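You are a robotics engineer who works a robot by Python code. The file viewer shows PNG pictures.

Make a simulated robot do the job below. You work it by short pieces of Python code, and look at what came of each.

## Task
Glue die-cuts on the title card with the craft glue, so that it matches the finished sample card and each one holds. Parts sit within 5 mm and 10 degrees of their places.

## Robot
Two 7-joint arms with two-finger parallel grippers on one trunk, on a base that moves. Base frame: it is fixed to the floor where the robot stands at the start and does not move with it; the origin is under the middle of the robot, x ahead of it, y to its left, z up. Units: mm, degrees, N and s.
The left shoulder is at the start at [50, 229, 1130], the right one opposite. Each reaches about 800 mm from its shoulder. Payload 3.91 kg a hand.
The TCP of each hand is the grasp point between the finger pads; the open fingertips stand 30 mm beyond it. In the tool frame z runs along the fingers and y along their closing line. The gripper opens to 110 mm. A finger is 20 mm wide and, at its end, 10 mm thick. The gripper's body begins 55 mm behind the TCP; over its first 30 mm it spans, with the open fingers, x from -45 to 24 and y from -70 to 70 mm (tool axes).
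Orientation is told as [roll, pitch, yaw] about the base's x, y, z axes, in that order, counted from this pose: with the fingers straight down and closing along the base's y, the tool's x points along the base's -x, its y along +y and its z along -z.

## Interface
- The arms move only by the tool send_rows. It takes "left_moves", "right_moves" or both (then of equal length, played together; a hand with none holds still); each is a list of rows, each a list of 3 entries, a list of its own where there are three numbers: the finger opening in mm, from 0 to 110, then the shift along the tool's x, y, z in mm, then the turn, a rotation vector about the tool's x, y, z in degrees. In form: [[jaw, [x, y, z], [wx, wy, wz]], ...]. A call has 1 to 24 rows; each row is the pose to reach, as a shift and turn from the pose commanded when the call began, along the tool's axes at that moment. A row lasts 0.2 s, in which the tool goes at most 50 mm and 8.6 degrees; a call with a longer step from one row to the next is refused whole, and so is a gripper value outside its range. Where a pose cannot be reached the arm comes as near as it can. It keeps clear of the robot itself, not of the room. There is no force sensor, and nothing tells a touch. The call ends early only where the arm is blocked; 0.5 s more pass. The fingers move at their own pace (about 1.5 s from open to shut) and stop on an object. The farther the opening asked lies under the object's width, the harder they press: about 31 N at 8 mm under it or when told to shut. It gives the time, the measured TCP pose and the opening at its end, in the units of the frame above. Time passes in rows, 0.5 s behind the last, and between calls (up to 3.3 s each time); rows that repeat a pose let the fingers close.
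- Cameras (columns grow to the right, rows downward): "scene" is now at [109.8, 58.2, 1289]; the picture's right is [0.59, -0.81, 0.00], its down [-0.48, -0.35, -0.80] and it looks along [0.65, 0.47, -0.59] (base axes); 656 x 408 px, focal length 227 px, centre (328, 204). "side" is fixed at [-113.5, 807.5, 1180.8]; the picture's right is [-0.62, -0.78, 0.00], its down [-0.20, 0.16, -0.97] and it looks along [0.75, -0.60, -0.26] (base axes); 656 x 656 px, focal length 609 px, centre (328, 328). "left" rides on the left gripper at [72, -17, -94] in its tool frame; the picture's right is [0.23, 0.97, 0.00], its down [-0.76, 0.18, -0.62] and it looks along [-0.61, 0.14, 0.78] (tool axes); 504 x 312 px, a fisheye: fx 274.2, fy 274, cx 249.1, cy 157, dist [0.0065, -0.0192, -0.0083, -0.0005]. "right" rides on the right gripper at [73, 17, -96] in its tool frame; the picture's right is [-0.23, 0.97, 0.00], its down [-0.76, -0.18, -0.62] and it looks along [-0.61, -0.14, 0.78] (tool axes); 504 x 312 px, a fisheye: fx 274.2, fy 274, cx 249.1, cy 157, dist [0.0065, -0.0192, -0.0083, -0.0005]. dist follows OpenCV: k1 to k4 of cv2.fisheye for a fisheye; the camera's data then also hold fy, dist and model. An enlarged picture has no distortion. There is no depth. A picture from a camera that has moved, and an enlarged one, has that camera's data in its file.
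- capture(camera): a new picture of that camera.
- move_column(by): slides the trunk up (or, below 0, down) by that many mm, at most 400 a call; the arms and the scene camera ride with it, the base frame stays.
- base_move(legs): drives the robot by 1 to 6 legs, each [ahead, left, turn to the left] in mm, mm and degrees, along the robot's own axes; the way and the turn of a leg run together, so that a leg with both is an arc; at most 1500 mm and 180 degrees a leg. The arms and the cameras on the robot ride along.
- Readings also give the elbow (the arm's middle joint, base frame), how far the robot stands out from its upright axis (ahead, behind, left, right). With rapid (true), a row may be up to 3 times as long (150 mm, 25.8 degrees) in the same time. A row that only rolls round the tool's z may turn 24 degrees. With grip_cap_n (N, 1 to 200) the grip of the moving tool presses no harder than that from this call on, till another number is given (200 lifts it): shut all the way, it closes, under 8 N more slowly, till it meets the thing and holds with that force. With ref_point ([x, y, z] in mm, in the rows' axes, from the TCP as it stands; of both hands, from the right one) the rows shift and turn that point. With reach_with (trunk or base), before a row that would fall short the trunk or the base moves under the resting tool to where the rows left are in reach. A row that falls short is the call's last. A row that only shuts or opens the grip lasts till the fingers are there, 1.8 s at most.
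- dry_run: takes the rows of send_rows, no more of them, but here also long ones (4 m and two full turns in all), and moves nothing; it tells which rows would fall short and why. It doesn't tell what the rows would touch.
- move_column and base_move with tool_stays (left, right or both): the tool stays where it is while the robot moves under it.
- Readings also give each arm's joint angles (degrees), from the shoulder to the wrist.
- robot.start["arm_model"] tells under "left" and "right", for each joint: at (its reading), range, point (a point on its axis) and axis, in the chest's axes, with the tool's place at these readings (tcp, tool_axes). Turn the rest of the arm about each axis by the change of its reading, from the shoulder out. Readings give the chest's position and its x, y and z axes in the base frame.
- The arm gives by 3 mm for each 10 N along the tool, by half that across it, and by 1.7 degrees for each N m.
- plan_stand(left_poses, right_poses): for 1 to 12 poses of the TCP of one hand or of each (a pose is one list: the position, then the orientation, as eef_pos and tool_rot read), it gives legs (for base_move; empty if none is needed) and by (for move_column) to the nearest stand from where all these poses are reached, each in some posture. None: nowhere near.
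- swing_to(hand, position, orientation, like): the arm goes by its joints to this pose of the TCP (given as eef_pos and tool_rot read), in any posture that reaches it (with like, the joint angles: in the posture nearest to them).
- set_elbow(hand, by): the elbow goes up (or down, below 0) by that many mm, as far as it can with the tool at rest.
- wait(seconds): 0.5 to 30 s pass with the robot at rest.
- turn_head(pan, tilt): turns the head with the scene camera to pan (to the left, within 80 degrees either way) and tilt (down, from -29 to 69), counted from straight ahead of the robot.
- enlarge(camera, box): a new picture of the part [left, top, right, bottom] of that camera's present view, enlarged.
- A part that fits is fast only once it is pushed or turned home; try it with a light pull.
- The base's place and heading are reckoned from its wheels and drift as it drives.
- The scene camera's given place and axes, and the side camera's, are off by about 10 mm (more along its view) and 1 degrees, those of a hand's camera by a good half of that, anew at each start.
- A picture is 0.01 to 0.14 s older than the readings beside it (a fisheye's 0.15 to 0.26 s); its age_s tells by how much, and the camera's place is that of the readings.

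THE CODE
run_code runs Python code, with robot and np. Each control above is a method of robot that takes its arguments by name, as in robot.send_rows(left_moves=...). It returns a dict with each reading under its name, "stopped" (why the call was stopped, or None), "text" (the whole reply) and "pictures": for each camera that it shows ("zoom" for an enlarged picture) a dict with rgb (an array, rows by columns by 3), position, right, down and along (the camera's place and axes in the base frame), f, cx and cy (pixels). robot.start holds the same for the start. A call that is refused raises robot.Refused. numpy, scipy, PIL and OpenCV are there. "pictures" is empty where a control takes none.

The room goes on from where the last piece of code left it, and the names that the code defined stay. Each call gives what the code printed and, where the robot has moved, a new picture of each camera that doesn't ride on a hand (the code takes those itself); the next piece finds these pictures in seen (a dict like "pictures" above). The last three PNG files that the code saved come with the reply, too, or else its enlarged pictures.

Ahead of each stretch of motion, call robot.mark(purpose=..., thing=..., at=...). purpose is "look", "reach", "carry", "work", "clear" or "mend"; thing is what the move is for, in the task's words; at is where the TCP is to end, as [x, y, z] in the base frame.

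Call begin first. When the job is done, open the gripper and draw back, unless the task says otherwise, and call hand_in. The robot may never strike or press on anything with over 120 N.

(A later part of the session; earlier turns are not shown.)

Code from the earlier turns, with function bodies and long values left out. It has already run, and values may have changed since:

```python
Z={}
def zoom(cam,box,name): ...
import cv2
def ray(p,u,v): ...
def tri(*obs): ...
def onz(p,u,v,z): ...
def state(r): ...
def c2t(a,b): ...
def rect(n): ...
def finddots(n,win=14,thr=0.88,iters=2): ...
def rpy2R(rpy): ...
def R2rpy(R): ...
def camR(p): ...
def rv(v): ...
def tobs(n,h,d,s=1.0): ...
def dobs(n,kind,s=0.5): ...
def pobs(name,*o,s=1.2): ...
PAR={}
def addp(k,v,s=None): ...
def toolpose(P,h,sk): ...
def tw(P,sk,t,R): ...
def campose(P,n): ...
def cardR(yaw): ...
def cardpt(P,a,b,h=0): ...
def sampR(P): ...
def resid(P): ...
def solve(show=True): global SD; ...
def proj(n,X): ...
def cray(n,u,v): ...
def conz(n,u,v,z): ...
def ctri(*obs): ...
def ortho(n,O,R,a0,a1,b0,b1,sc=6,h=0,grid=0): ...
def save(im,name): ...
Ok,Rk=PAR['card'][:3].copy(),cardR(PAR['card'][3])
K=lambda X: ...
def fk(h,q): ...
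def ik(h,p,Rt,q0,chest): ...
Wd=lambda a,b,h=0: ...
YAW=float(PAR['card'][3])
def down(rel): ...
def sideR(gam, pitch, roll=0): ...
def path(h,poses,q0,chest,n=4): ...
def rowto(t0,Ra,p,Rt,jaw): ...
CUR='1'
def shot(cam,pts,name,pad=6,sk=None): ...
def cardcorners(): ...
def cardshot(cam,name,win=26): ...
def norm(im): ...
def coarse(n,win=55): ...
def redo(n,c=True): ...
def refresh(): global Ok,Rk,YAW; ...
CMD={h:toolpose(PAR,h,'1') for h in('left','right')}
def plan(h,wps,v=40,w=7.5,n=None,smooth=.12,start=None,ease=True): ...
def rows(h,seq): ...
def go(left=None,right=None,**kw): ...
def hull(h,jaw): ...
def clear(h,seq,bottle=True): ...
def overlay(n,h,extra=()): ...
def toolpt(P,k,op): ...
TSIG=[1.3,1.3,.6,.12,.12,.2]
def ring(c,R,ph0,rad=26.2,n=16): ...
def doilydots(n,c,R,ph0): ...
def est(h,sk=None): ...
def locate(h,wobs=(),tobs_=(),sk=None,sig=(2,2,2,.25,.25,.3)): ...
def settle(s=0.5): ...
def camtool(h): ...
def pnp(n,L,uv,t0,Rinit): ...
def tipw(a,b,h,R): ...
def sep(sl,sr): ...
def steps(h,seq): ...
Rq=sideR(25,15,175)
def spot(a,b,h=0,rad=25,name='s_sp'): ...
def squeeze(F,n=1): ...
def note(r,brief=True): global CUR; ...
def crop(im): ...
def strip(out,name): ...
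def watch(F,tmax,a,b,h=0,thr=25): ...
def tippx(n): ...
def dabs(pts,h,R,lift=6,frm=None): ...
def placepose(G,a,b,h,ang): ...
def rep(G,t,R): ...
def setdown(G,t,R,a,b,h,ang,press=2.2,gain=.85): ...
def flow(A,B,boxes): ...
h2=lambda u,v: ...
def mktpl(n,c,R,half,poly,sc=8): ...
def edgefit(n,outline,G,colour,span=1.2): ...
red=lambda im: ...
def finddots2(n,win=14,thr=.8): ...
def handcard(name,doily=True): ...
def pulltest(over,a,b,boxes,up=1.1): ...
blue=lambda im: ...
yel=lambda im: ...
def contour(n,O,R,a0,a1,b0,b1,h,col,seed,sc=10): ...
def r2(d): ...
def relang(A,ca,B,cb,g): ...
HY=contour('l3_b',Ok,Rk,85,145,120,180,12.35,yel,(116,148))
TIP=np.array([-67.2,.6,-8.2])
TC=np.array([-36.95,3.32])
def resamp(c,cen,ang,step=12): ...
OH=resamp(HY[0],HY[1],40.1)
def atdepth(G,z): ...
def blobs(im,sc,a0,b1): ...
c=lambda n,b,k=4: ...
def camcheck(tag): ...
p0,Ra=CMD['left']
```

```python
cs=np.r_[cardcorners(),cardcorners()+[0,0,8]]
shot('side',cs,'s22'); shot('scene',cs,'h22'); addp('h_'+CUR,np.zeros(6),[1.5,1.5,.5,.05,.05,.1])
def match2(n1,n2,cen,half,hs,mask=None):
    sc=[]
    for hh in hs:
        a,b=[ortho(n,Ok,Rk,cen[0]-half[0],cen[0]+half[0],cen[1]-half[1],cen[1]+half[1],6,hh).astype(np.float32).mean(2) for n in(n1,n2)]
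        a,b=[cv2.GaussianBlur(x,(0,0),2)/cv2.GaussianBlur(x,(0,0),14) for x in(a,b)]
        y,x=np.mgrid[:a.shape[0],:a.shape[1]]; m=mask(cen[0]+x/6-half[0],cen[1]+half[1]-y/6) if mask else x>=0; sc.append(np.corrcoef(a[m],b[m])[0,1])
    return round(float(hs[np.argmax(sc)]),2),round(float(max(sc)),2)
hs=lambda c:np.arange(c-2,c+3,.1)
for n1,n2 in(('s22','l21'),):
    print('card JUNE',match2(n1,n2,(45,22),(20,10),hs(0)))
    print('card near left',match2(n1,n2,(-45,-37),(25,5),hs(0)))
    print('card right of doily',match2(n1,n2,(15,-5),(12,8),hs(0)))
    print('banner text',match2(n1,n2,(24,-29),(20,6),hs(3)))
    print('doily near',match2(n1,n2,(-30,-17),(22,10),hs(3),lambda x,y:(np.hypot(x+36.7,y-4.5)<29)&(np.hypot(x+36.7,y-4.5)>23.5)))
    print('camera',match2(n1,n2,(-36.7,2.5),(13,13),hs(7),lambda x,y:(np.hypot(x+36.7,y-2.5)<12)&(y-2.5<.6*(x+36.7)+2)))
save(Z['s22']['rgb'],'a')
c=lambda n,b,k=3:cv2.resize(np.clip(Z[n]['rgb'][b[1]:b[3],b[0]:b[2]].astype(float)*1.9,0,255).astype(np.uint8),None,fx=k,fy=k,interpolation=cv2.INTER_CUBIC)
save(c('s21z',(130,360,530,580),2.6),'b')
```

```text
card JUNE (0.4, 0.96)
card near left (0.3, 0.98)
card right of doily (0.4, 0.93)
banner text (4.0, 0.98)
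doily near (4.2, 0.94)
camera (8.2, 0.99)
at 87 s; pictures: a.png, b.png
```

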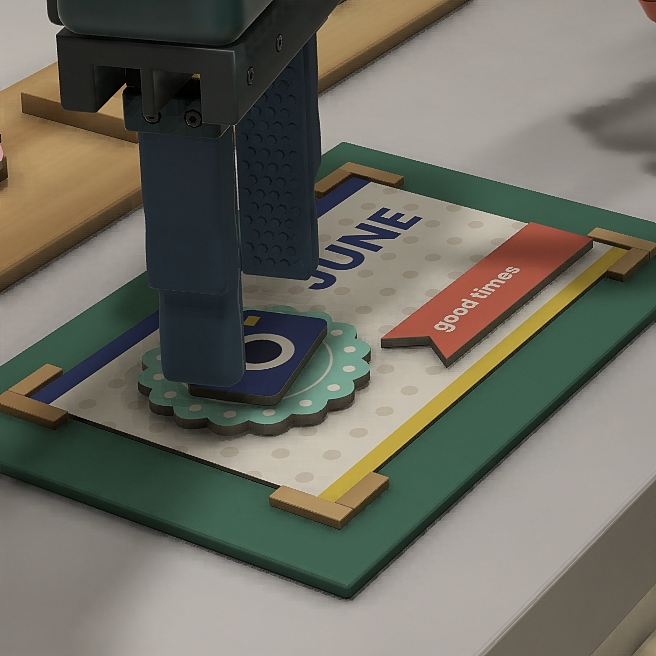

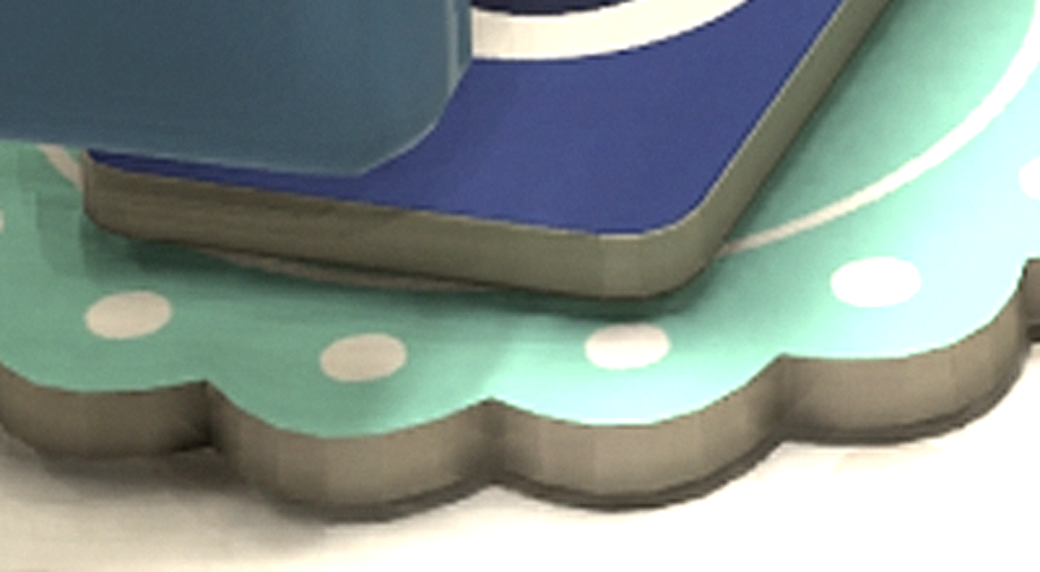

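```python
bx={'camera':(305,292,385,345),'camcorner':(350,262,412,300),'doily':(380,340,450,400),'JUNE':(400,110,540,220),'banner':(470,250,640,340),'bracket':(320,490,500,570)}
def ecc(A,B,b):
    a,c_=[cv2.GaussianBlur(x[b[1]:b[3],b[0]:b[2]].astype(np.float32).mean(2),(0,0),1.2) for x in(A,B)]
    a,c_=[x/cv2.GaussianBlur(x,(0,0),10) for x in(a,c_)]
    (dx,dy),q=cv2.phaseCorrelate(a-1,c_-1,cv2.createHanningWindow(a.shape[::-1],cv2.CV_32F))
    M=np.float32([[1,0,dx],[0,1,dy]]); q,M=cv2.findTransformECC(a,c_,M,cv2.MOTION_TRANSLATION,(3,100,1e-6),None,1); return M[:,2].astype(float).round(2).tolist()
for a,b in(('s_pre','s_pull'),('s_pull','s20'),('s20','s21')):
    print(a,'->',b,{k:ecc(Z[a]['rgb'],Z[b]['rgb'],v) for k,v in bx.items()})
```

```text
s_pre -> s_pull {'camera': [0.01, -5.6], 'camcorner': [-0.71, -5.01], 'doily': [0.13, -0.6], 'JUNE': [-0.16, -0.27], 'banner': [0.1, -0.53], 'bracket': [0.12, -0.11]}
s_pull -> s20 {'camera': [-0.32, -0.32], 'camcorner': [-0.35, -0.25], 'doily': [-0.4, -0.16], 'JUNE': [-0.46, -0.11], 'banner': [-0.51, -0.15], 'bracket': [-0.02, -0.01]}
s20 -> s21 {'camera': [-0.0, -0.01], 'camcorner': [0.71, 5.14], 'doily': [-0.0, -0.02], 'JUNE': [-0.01, 0.02], 'banner': [-0.01, 0.02], 'bracket': [0.01, -0.02]}
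at 87 s; pictures: none, as the robot has not moved
```

```python
t,R=toolpose(PAR,'left',CUR); p0,Ra=CMD['left']
d=Wd(-37.5,4.9,36.6)-t; print(Rk.T@d)
robot.mark(purpose='mend',thing='camera die-cut',at=[float(x) for x in t+d])
go(left=[(p0+d*f,Ra,48) for f in(.45,.8,.95,1,1)]+[(p0+d,Ra,0)],grip_cap_n=10)
t,R=handcard('l23'); S23=spot(-30,0,rad=45,name='s23')
bx.pop('camcorner',None)
print({k:ecc(Z['s21']['rgb'],S23,v) for k,v in bx.items()}); save(S23,'a')
```

```text
[  0.6  -1.5 -10.2]
t 88.9  [60] | l [-38.    4.6  36.4] d[-1.7  1.5 -0.2] op 41.2 | r [132.4 -26.8  91. ] d[-2.  -1.7  0.5] op 28.5
29 card dots 11 doily dots
rms 0.49 sd [0.13, 0.14, 0.18, 0.16, 0.18, 0.07]
left est [-37.47, 4.94, 36.35] est-cmd [1.31, 1.72, -0.27] [-0.11, 0.47, -0.43]
29 card dots 11 doily dots
rms 0.49 sd [0.13, 0.14, 0.18, 0.16, 0.18, 0.07]
left est [-37.47, 4.94, 36.35] est-cmd [1.32, 1.72, -0.27] [-0.11, 0.47, -0.43]
{'camera': [0.42, 0.98], 'doily': [0.61, 0.77], 'JUNE': [-1.08, 0.58], 'banner': [0.23, 0.41], 'bracket': [-0.01, 0.11]}
at 89 s; pictures: scene, side, a.png
```

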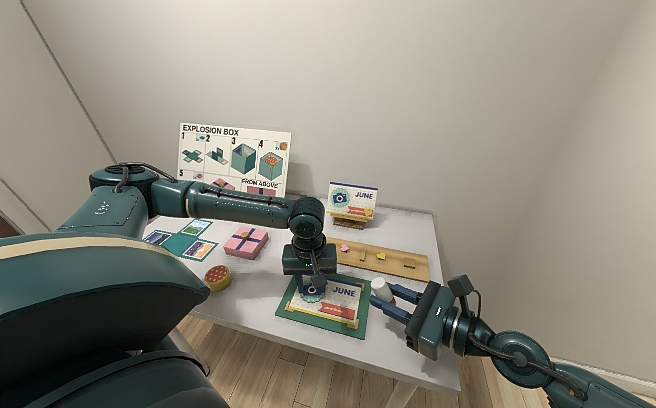

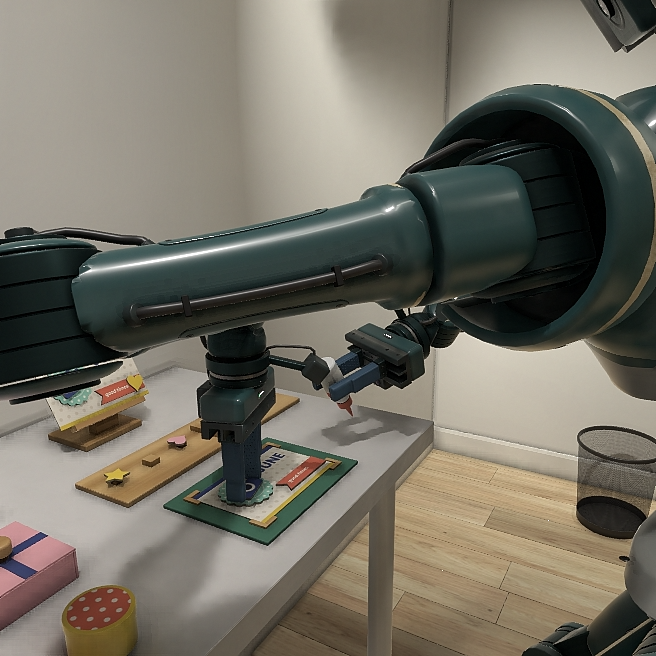

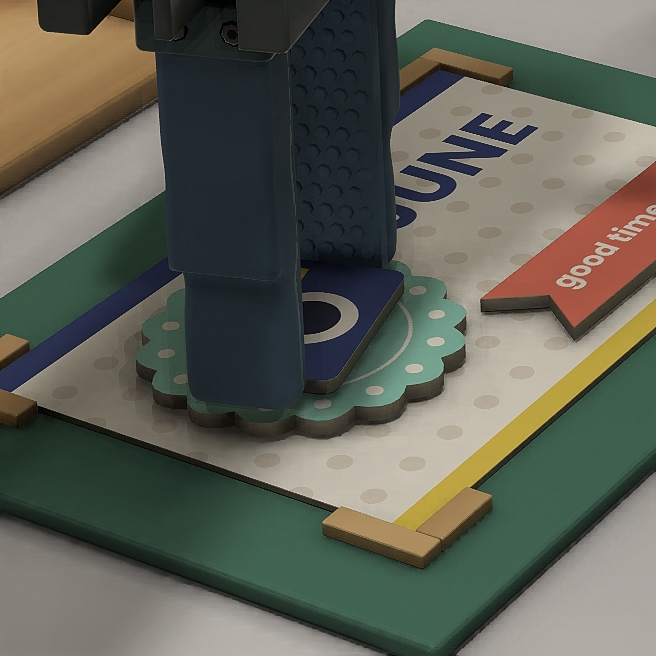

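```python
p0,Ra=CMD['left']; bx['JUNE']=(430,110,540,190)
robot.mark(purpose='mend',thing='camera die-cut',at=[float(x) for x in p0-[0,0,1]])
go(left=[(p0-[0,0,z],Ra,0) for z in(1,2,2.6)])
for s in(0,1.0,2.5):
    if s: settle(s)
    im=spot(-30,0,rad=45,name='s24'); print({k:ecc(S23,im,v) for k,v in bx.items()})
t,R=handcard('l24'); save(im,'a')
```

```text
t 89.9  [61] | l [-37.5   4.8  36. ] d[-1.2  1.7  2. ] op 41.1 | r [132.4 -27.   91.1] d[-2.  -1.8  0.6] op 28.5
{'camera': [2.39, 5.19], 'doily': [0.09, 0.05], 'JUNE': [0.08, -0.03], 'banner': [0.01, 0.03], 'bracket': [-0.03, 0.03]}
t 90.9  [62] | l [-37.5   4.9  36. ] d[-1.1  1.8  2. ] op 41.1 | r [132.3 -26.9  91.1] d[-2.1 -1.8  0.6] op 28.5
{'camera': [2.3, 5.09], 'doily': [-0.11, -0.0], 'JUNE': [0.14, -0.1], 'banner': [-0.05, -0.06], 'bracket': [0.01, -0.0]}
t 93.4  [63] | l [-37.5   4.9  36. ] d[-1.1  1.8  2. ] op 41.1 | r [132.3 -26.9  91.1] d[-2.1 -1.8  0.6] op 28.5
{'camera': [2.19, 4.97], 'doily': [-0.21, -0.16], 'JUNE': [0.24, -0.21], 'banner': [-0.16, -0.12], 'bracket': [-0.01, -0.01]}
30 card dots 11 doily dots
rms 0.57 sd [0.12, 0.13, 0.17, 0.15, 0.18, 0.07]
left est [-37.36, 4.46, 35.19] est-cmd [0.9, 1.44, 1.17] [-0.06, 0.39, -0.43]
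30 card dots 11 doily dots
rms 0.59 sd [0.12, 0.13, 0.17, 0.15, 0.18, 0.07]
left est [-37.36, 4.46, 35.18] est-cmd [0.91, 1.44, 1.16] [-0.06, 0.4, -0.43]
at 93 s; pictures: scene, side, a.png
```

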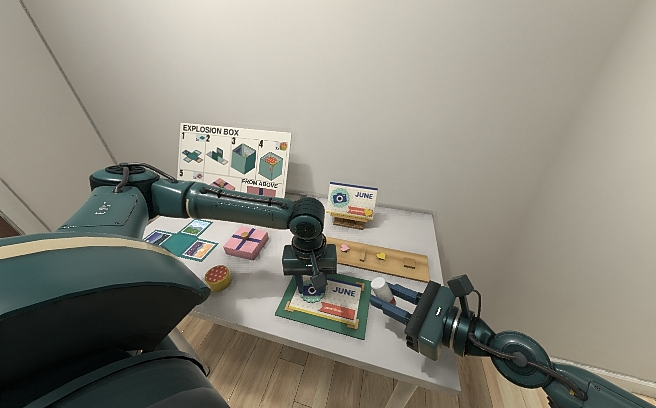

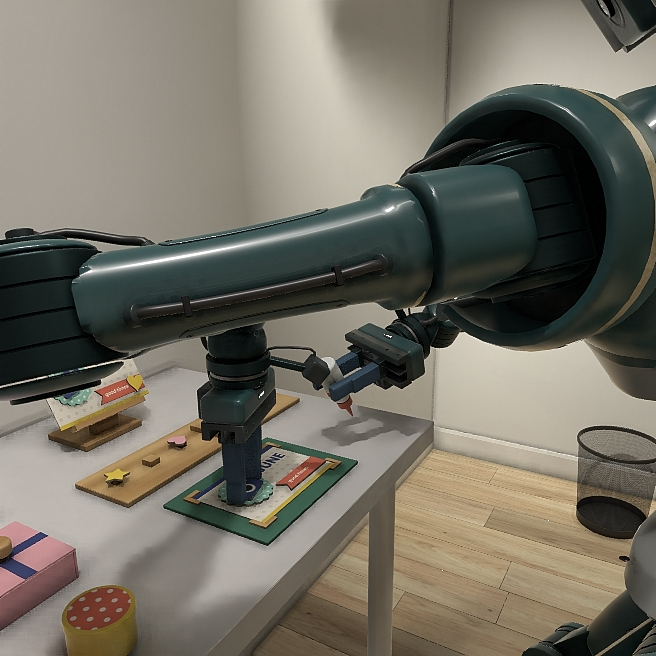

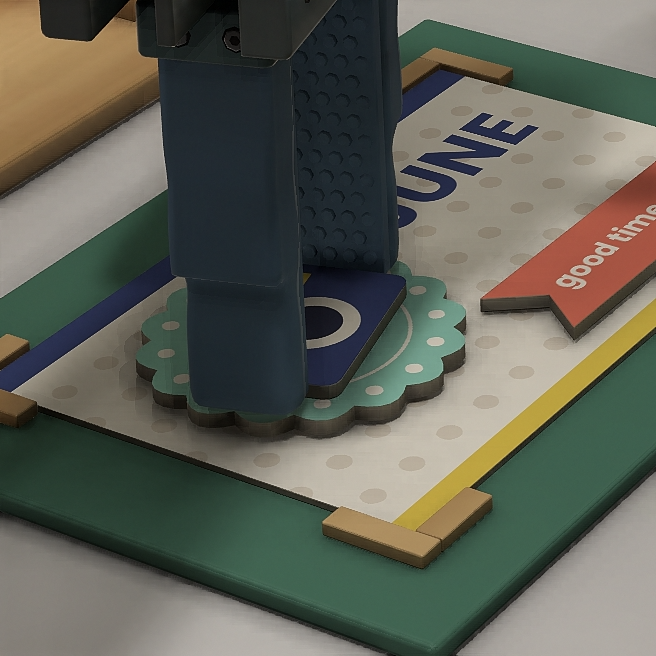

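```python
p0,Ra=CMD['left']; S24=Z['s24']['rgb']
robot.mark(purpose='clear',thing='camera die-cut',at=[float(x) for x in p0+[0,0,1]])
go(left=[(p0+[0,0,.5],Ra,48),(p0+[0,0,1.2],Ra,48)]); settle()
im=spot(-30,0,rad=45,name='s25'); print({k:ecc(S24,im,v) for k,v in bx.items()}); print({k:ecc(S23,im,v) for k,v in bx.items()})
save(spot(-37,3,3,rad=24,name='s25z'),'a')
```

```text
t 94.4  [64] | l [-37.4   4.9  35.9] d[-1.1  1.8  0.7] op 48.1 | r [132.4 -26.8  91.1] d[-2.  -1.6  0.6] op 28.5
t 94.9  [65] | l [-37.5   5.   36. ] d[-1.1  1.9  0.8] op 48.1 | r [132.4 -26.8  91.1] d[-2.  -1.7  0.6] op 28.5
{'camera': [-0.09, -0.28], 'doily': [-0.11, -0.26], 'JUNE': [-0.03, -0.15], 'banner': [-0.07, -0.2], 'bracket': [0.0, -0.05]}
{'camera': [2.09, 4.67], 'doily': [-0.3, -0.38], 'JUNE': [0.21, -0.33], 'banner': [-0.2, -0.31], 'bracket': [-0.0, -0.05]}
at 95 s; pictures: scene, side, a.png
```

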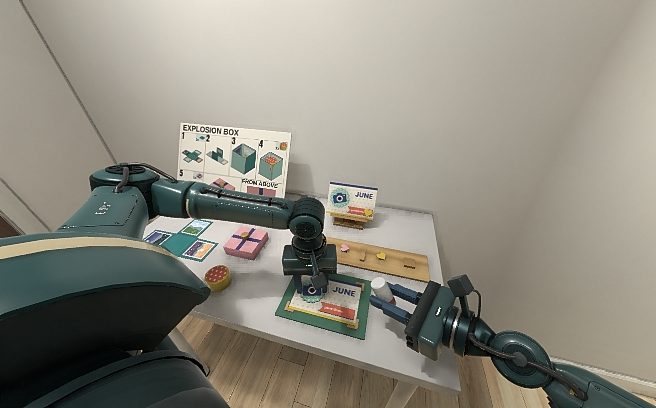

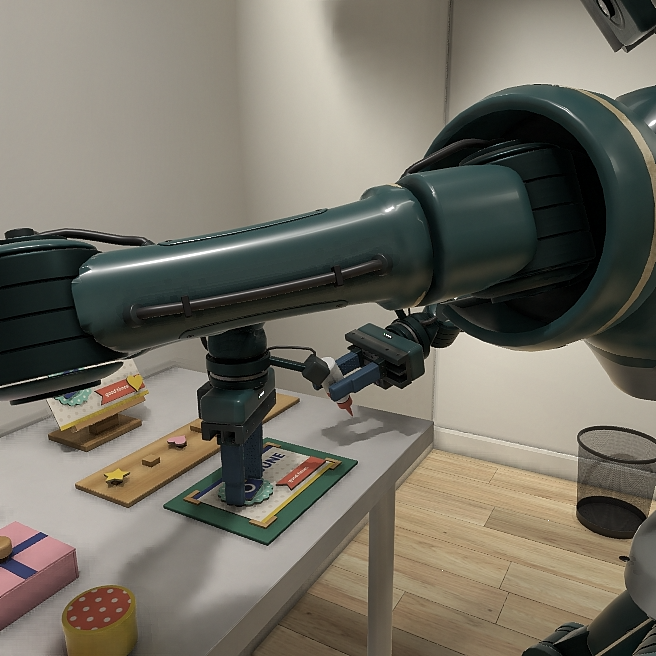

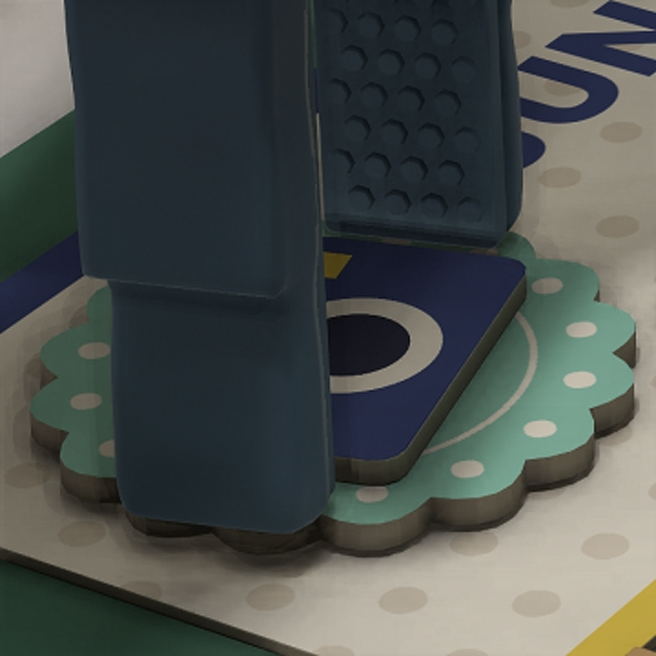

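```python
settle(15)
p0,Ra=CMD['left']
robot.mark(purpose='work',thing='camera die-cut',at=[float(x) for x in p0+[0,0,1.5]])
go(left=[(p0,Ra,0)],grip_cap_n=3); A=spot(-30,0,rad=45,name='s26')
go(left=[(p0+[0,0,z],Ra,0) for z in(.9,1.7)]); settle()
B=spot(-30,0,rad=45,name='s27'); print({k:ecc(Z['s25']['rgb'],A,v) for k,v in bx.items()}); print({k:ecc(A,B,v) for k,v in bx.items()}); save(B,'a')
```

```text
t 109.9  [66] | l [-37.5   5.   36. ] d[-1.1  1.9  0.8] op 48.1 | r [132.4 -26.8  91. ] d[-2.  -1.7  0.5] op 28.5
t 111.3  [67] | l [-37.6   5.   36. ] d[-1.2  1.9  0.8] op 41.5 | r [132.4 -26.8  91. ] d[-2.  -1.7  0.5] op 28.5
t 112.2  [68] | l [-38.6   5.2  35.7] d[-2.2  2.1 -1.2] op 41.5 | r [132.4 -26.8  91. ] d[-2.  -1.7  0.5] op 28.5
t 112.7  [69] | l [-38.6   5.2  35.9] d[-2.2  2.1 -1. ] op 41.5 | r [132.4 -26.8  91. ] d[-2.  -1.7  0.5] op 28.5
{'camera': [0.02, 0.04], 'doily': [0.06, 0.01], 'JUNE': [-0.11, 0.04], 'banner': [-0.01, 0.01], 'bracket': [0.03, -0.01]}
{'camera': [-0.43, -7.9], 'doily': [-0.1, -8.04], 'JUNE': [-0.27, -6.99], 'banner': [-0.16, -7.57], 'bracket': [0.58, -0.86]}
at 113 s; pictures: scene, side, a.png
```

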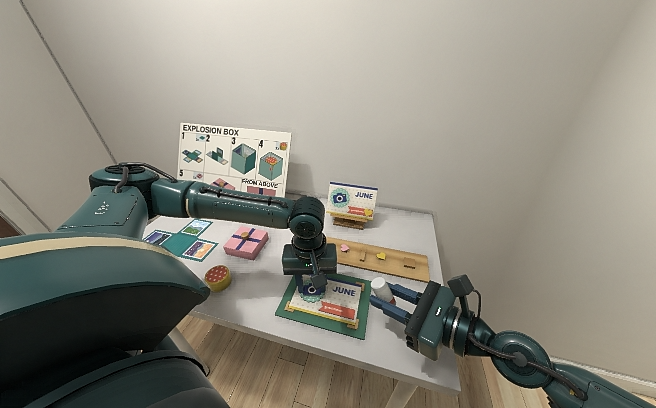

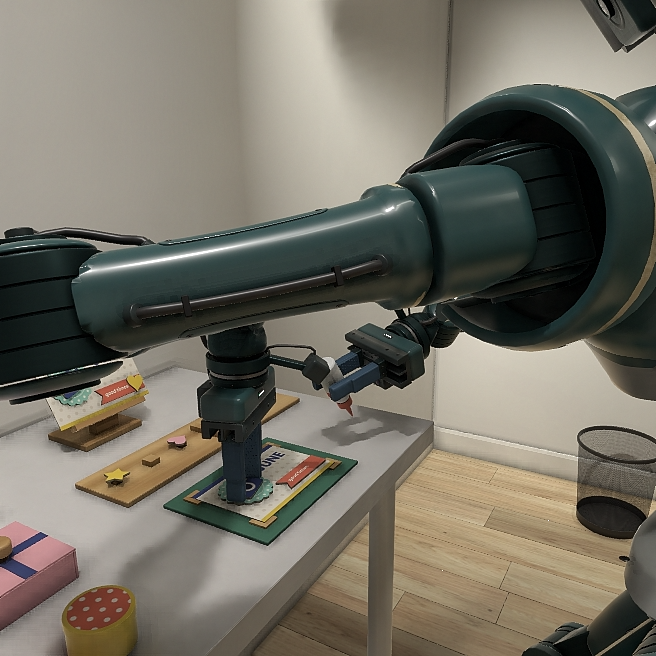

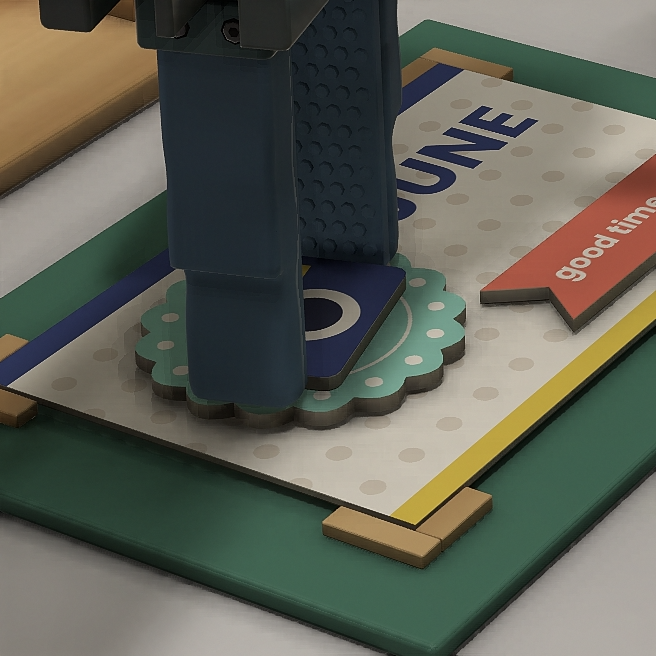

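```python
p0,Ra=CMD['left']
robot.mark(purpose='clear',thing='camera die-cut',at=[float(x) for x in p0-[0,0,2.1]])
go(left=[(p0-[0,0,1.3],Ra,0),(p0-[0,0,2.1],Ra,0),(p0-[0,0,2.1],Ra,0),(p0-[0,0,2.1],Ra,50)])
im=spot(-30,0,rad=45,name='s28'); print({k:ecc(A,im,v) for k,v in bx.items()})
pts=[Wd(110,-70,0),Wd(110,10,130),Wd(230,-70,130),Wd(230,10,0)]
shot('side',pts,'s28r'); shot('scene',pts,'h28r'); addp('t_right_'+CUR,np.zeros(6),TSIG); addp('h_'+CUR,np.zeros(6),[1.5,1.5,.5,.05,.05,.1]); tr,Rr=toolpose(PAR,'right',CUR); SKR=CUR
save(overlay('s28r','right',[tr+Rr@TIP]),'a'); save(overlay('h28r','right',[tr+Rr@TIP]),'b')
print(OH[OH[:,0].argmin()],OH[OH[:,0].argmax()],OH[OH[:,1].argmin()],OH[:,1].max())
```

```text
t 113.7  [70] | l [-36.6   6.   33.6] d[-0.2  2.9 -1.2] op 50.4 | r [132.4 -26.8  91. ] d[-2.  -1.7  0.5] op 28.5
{'camera': [-1.09, -0.9], 'doily': [-1.45, -0.73], 'JUNE': [0.42, -0.52], 'banner': [-0.87, -0.46], 'bracket': [-0.07, -0.05]}
[-13.2   2.5] [13.4  2.9] [  0.  -15.3] 9.905962952979827
at 114 s; pictures: scene, side, a.png, b.png
```

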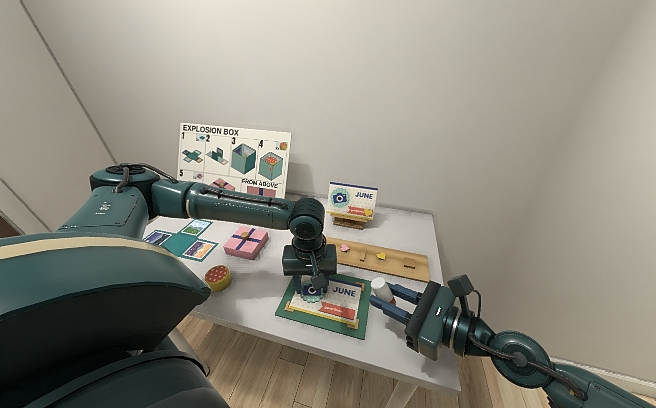

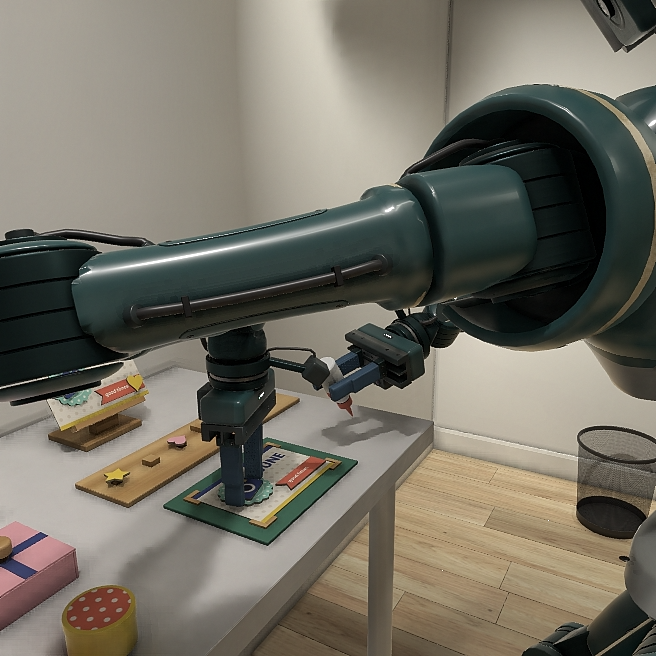

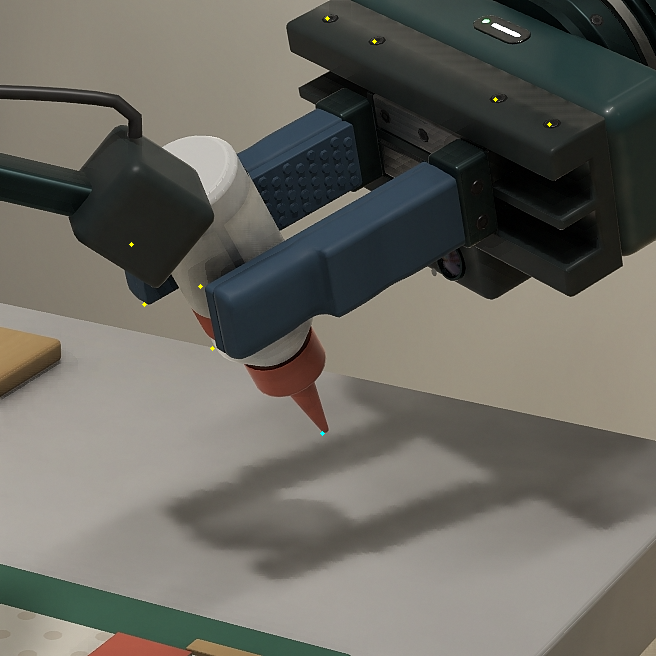

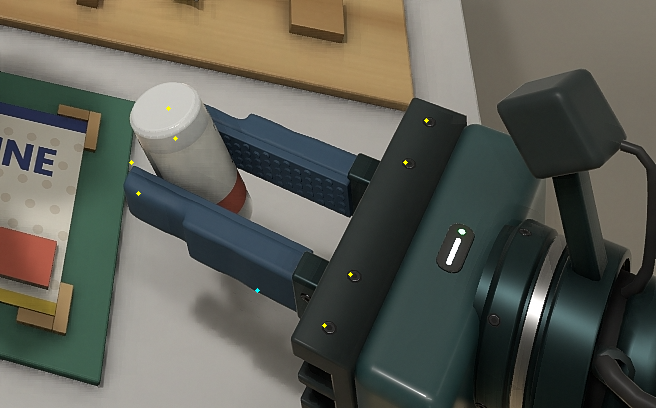

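```python
TH=np.array([57.87,-27.32]); Rh=down(40.1); g=HY[1]+r2(40.1)@np.array([0,2.2]); phh=Wd(*g,41.2)
p0,Ra=CMD['left']
s0=[(p0+[0,0,9],Ra,50)]
sl=s0+plan('left',[(p0+[0,0,34],Ra,50),(Wd(0,125,70),down(24),38),(phh+[0,0,28],Rh,38),(phh+[0,0,9],Rh,38)],n=12,start=s0[0],smooth=.09)+[(phh+[0,0,3],Rh,38),(phh+[0,0,.8],Rh,38),(phh,Rh,38)]
hold=[(*CMD['right'],0)]
hd=[tuple(TH+r2(-15)@np.array([x,.8])+[.3,1.6]) for x in(4.6,-4.6)]; print(hd)
sr=hold*7+plan('right',[(tipw(hd[0][0]+4,hd[0][1],16,Rq),Rq,0)],n=5)+dabs(hd,3.6,Rq)
sl2=sl+[sl[-1]]*(len(sr)-len(sl))
tx=robot.dry_run(left_moves=rows('left',sl2),right_moves=rows('right',sr))['text']; print(len(sr),[sep([a],[b]) for a,b in zip(sl2,sr)],steps('left',sl),tx)
assert sep(sl,sr)>20 and len(sr)<=24 and 'short' not in tx
robot.mark(purpose='reach',thing='yellow heart die-cut',at=[float(x) for x in phh])
go(left=sl,right=sr)
save(spot(55,-27,3,rad=26,name='s29d'),'a')
addp('t_left_'+CUR,np.zeros(6),TSIG); t,R=toolpose(PAR,'left',CUR); cH=Wd(*HY[1],12.35); RH=Rk@rv([0,0,40.1])
shot('left',ring(cH,Rk,0,32),'l29'); GH_,vis=edgefit('l29',OH,(R.T@(cH-t),R.T@RH),yel); save(vis,'b')
shot('side',[cH+Rk@np.array([a,b,h]) for a in(-30,30) for b in(-30,30) for h in(-8,20)],'s29'); save(overlay('s29','left'),'c')
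```

```text
[(np.float64(62.82031403701173), np.float64(-26.137826946440338)), (np.float64(53.933796435152296), np.float64(-23.75669173149715))]
22 [57.5, 57.8, 61.1, 70.5, 71.3, 72.1, 75.7, 73.5, 82.8, 68.8, 80.9, 78.1, 76.4, 76.4, 76.4, 76.4, 75.8, 71.6, 71.2, 71.1, 71.1, 71.9] (np.float64(26.2), np.float64(3.61)) every row is in reach
t 118.6  [71] | l [114.5 151.9  41.5] d[0.9 0.1 0.3] op 37.1 | r [ 27.4 -19.2  73.7] d[-1.  -0.2 -0.4] op 28.5
l29 pts 66 / 66 pos [2.17, 0.09, 28.48] normal [-0.05, 0.08] yaw -90.15 rms 1.42
at 119 s; pictures: scene, side, a.png, b.png, c.png
```

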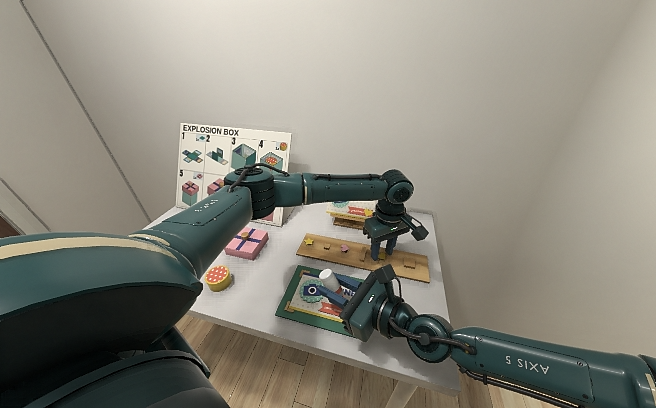

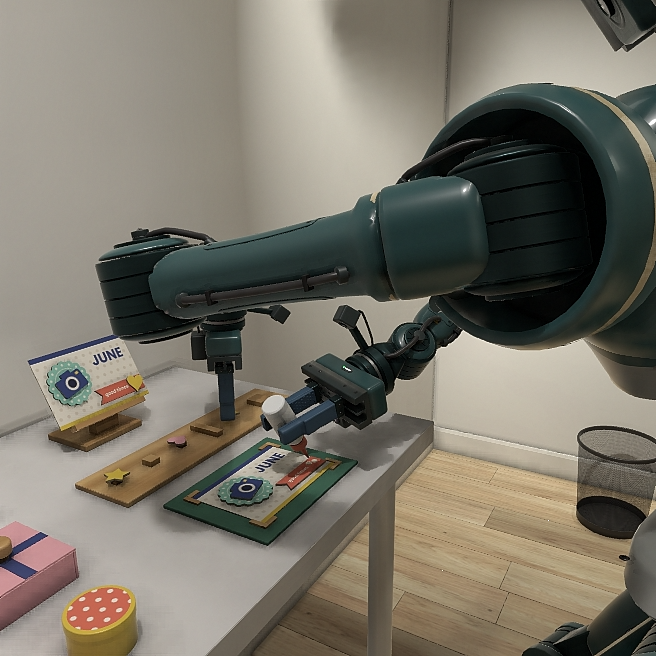

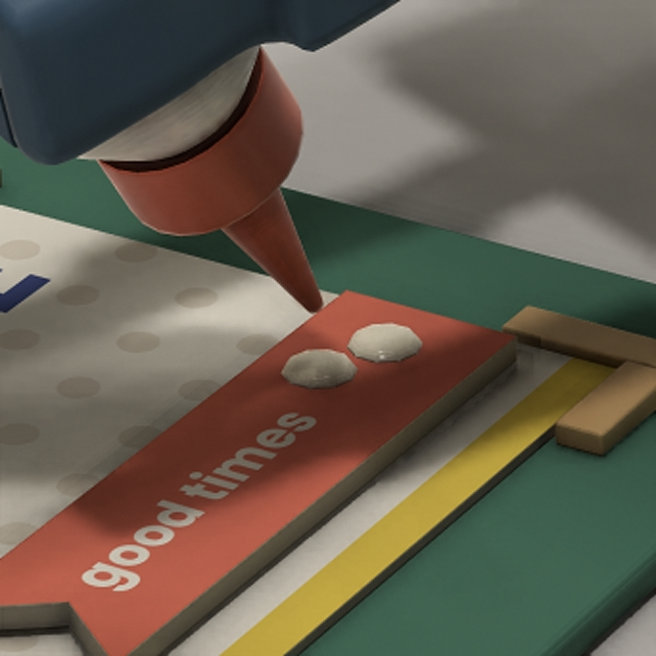

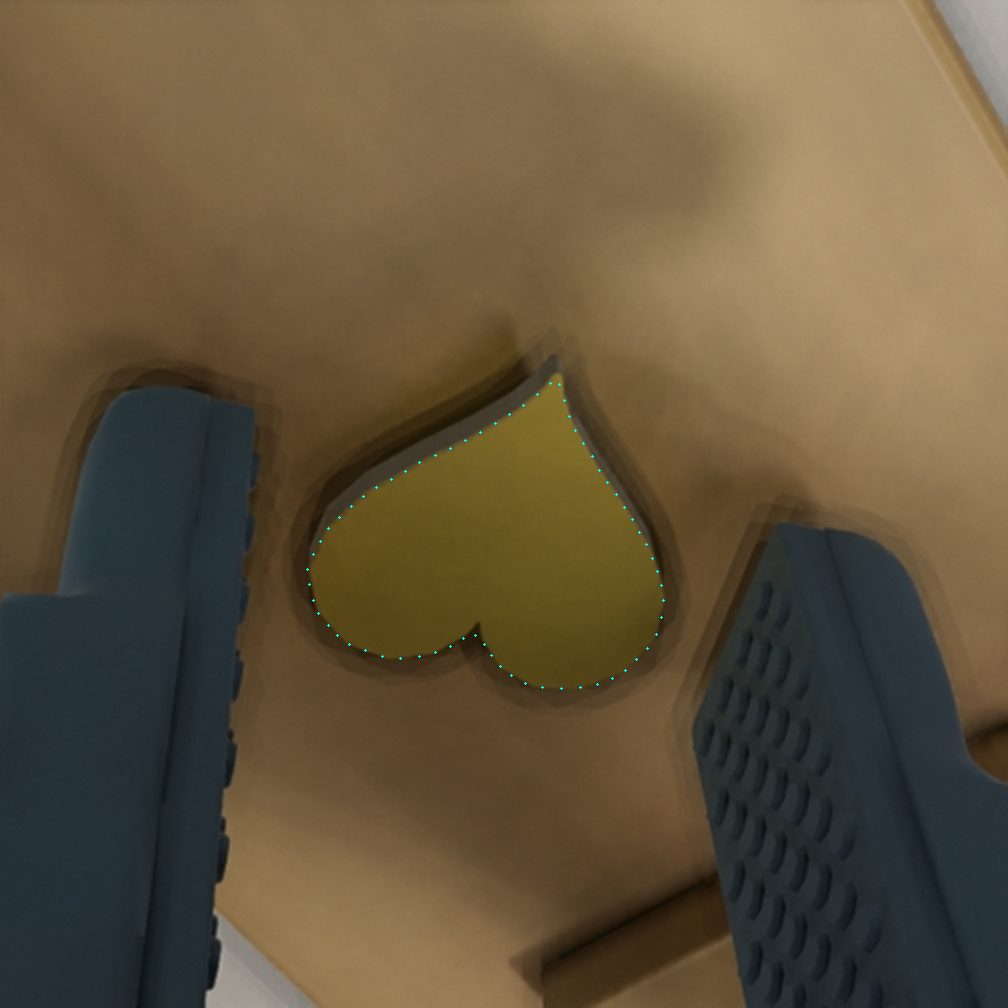

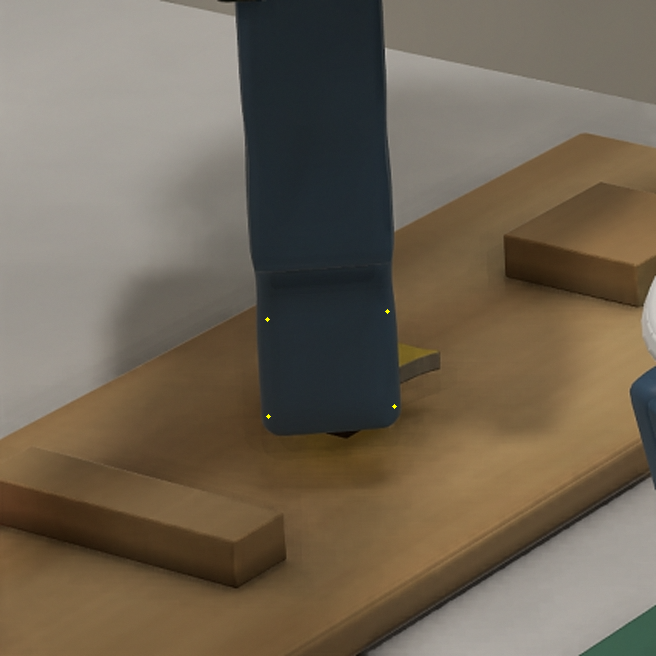

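```python
for uv in[(319,370),(386,344)]: print('dot',K(conz('s29d',*uv,Ok[2]+4.3)))
go(left=[(phh,Rh,0)],grip_cap_n=10)
shot('left',ring(cH,Rk,0,32),'l30'); GH_,vis=edgefit('l30',OH,GH_,yel); save(vis,'b')
```

```text
dot [ 53.3 -25.8   4.3]
dot [ 61.9 -29.1   4.3]
t 120.3  [72] | l [114.5 151.9  41.5] d[0.9 0.1 0.3] op 25.5 | r [ 26.9 -18.9  74.2] d[-1.4  0.   0.1] op 28.5
l30 pts 58 / 66 pos [2.33, -0.23, 28.42] normal [-0.05, -0.2] yaw -89.72 rms 1.80
at 120 s; pictures: scene, side, b.png
```

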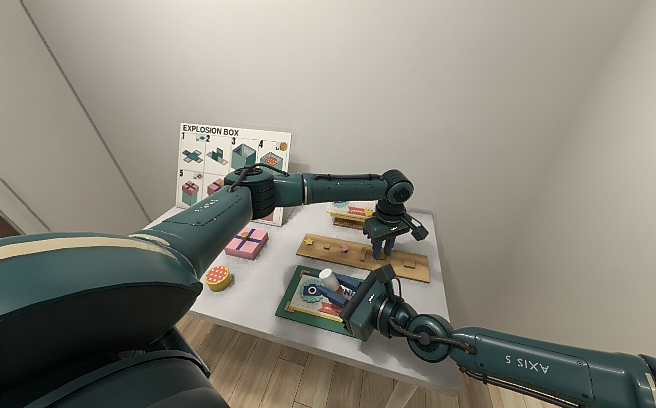

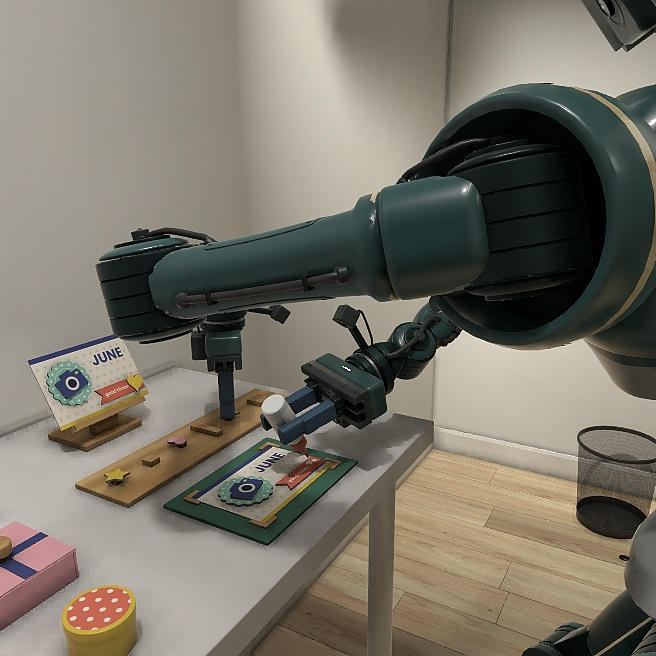

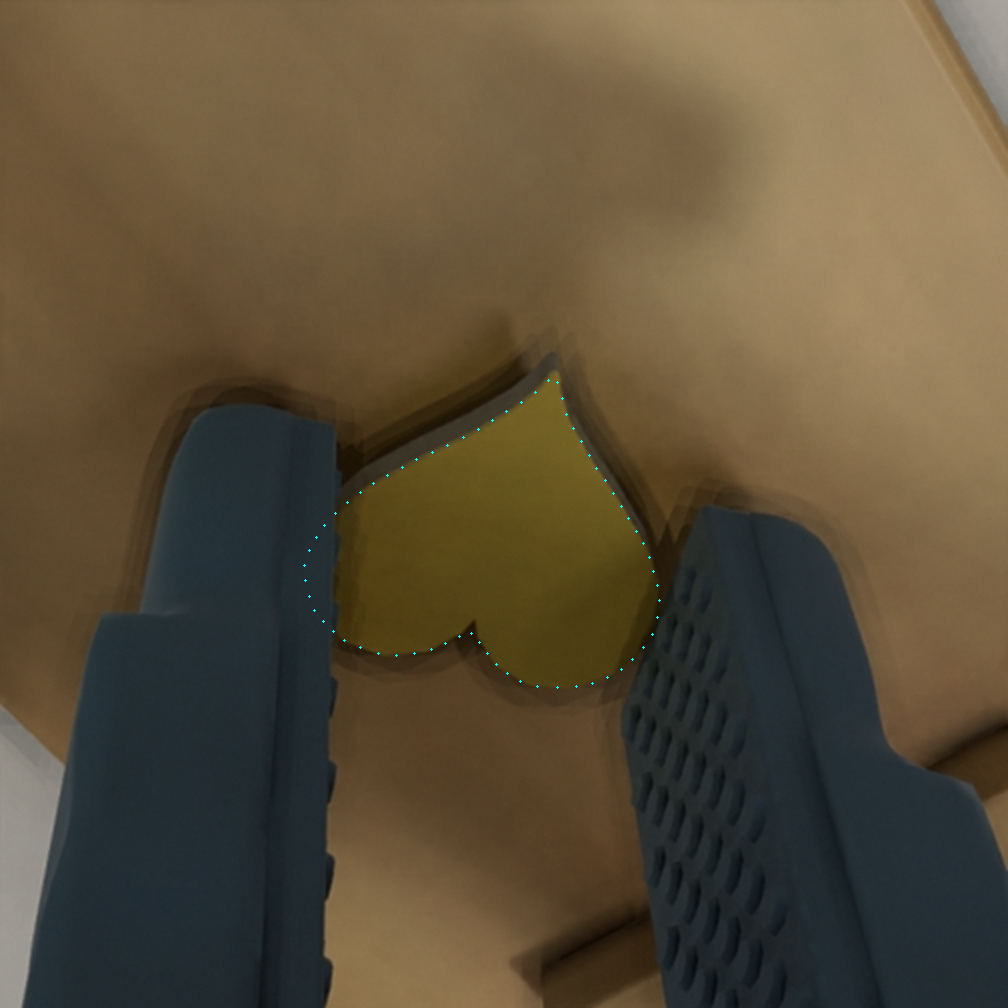

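```python
pP,RP_=placepose(GH_,*TH,6.7,-15); print(K(pP),R2rpy(RP_)[2]-YAW)
p0,Ra=CMD['left']
sr=plan('right',[(tipw(85,-32,26,Rq),Rq,0),(tipw(240,-32,40,Rq),Rq,0)],n=8)
s1=[(p0+[0,0,4],Ra,0),(p0+[0,0,12],Ra,0),(p0+[0,0,20],Ra,0)]
s2=plan('left',[(p0+Rk@np.array([-8,-15,26]),down(33),0),(pP+Rk@np.array([2,12,28]),down(-11),0),(pP+[0,0,14],RP_,0)],n=11,start=s1[-1],smooth=.06)
sl=s1+s2+[(pP+[0,0,9],RP_,0)]
sr2=sr+[sr[-1]]*(len(sl)-len(sr))
tx=robot.dry_run(left_moves=rows('left',sl),right_moves=rows('right',sr2))['text']
print([sep([a],[b]) for a,b in zip(sl,sr2)],steps('right',sr),steps('left',sl),tx)
assert sep(sl,sr)>20 and 'short' not in tx
robot.mark(purpose='carry',thing='yellow heart die-cut',at=[float(x) for x in pP])
go(left=sl,right=sr); settle()
DC=Wd(-36.74,4.52,3.8); RDC=ring(DC,Rk,0,26.25)
t,R=handcard('l31',doily=False)
shot('left',ring(t+R@GH_[0],Rk,0,32),'l31b'); G2,vis=edgefit('l31b',OH,GH_,lambda im:np.maximum(np.minimum(im[...,1]-im[...,2]*1.6,(im[...,1]-.6*im[...,0])*3),0)); rep(G2,t,R); rep(GH_,t,R)
save(Z['l31']['rgb'],'a'); save(vis,'b'); save(spot(55,-27,3,rad=30,name='s31'),'c')
```

```text
[ 58.2 -25.   35.1] -14.718892315530443
[81.1, 80.4, 76.6, 69.3, 71.3, 50.6, 44.3, 49.7, 54.4, 39.7, 34.1, 40.0, 39.9, 38.1, 39.2] (np.float64(27.3), np.float64(0.0)) (np.float64(20.1), np.float64(5.48)) every row is in reach
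t 123.6  [73] | l [ 57.  -24.8  44.1] d[-1.2  0.2  0. ] op 25.5 | r [212.2 -27.1 101.7] d[-2.2  0.1 -0.8] op 28.5
t 124.1  [74] | l [ 57.1 -24.8  44.3] d[-1.1  0.2  0.2] op 25.5 | r [212.3 -27.1 101.7] d[-2.1  0.  -0.8] op 28.5
16 card dots 0 doily dots
rms 0.58 sd [0.29, 0.18, 0.29, 0.15, 0.17, 0.12]
left est [57.91, -25.39, 45.01] est-cmd [-0.48, 0.16, 0.89] [0.17, 0.11, -0.24]
16 card dots 0 doily dots
rms 0.55 sd [0.29, 0.18, 0.29, 0.15, 0.17, 0.11]
left est [57.91, -25.4, 45.01] est-cmd [-0.48, 0.16, 0.89] [0.17, 0.11, -0.24]
l31b pts 56 / 66 pos [1.75, 0.01, 29.58] normal [-0.01, -0.19] yaw -89.75 rms 1.30
piece at [57.36, -27.11, 15.44] angle -15.21 tilt [0.38, 0.01]
piece at [57.44, -27.73, 16.6] angle -15.24 tilt [0.4, 0.04]
at 124 s; pictures: scene, side, a.png, b.png, c.png
```

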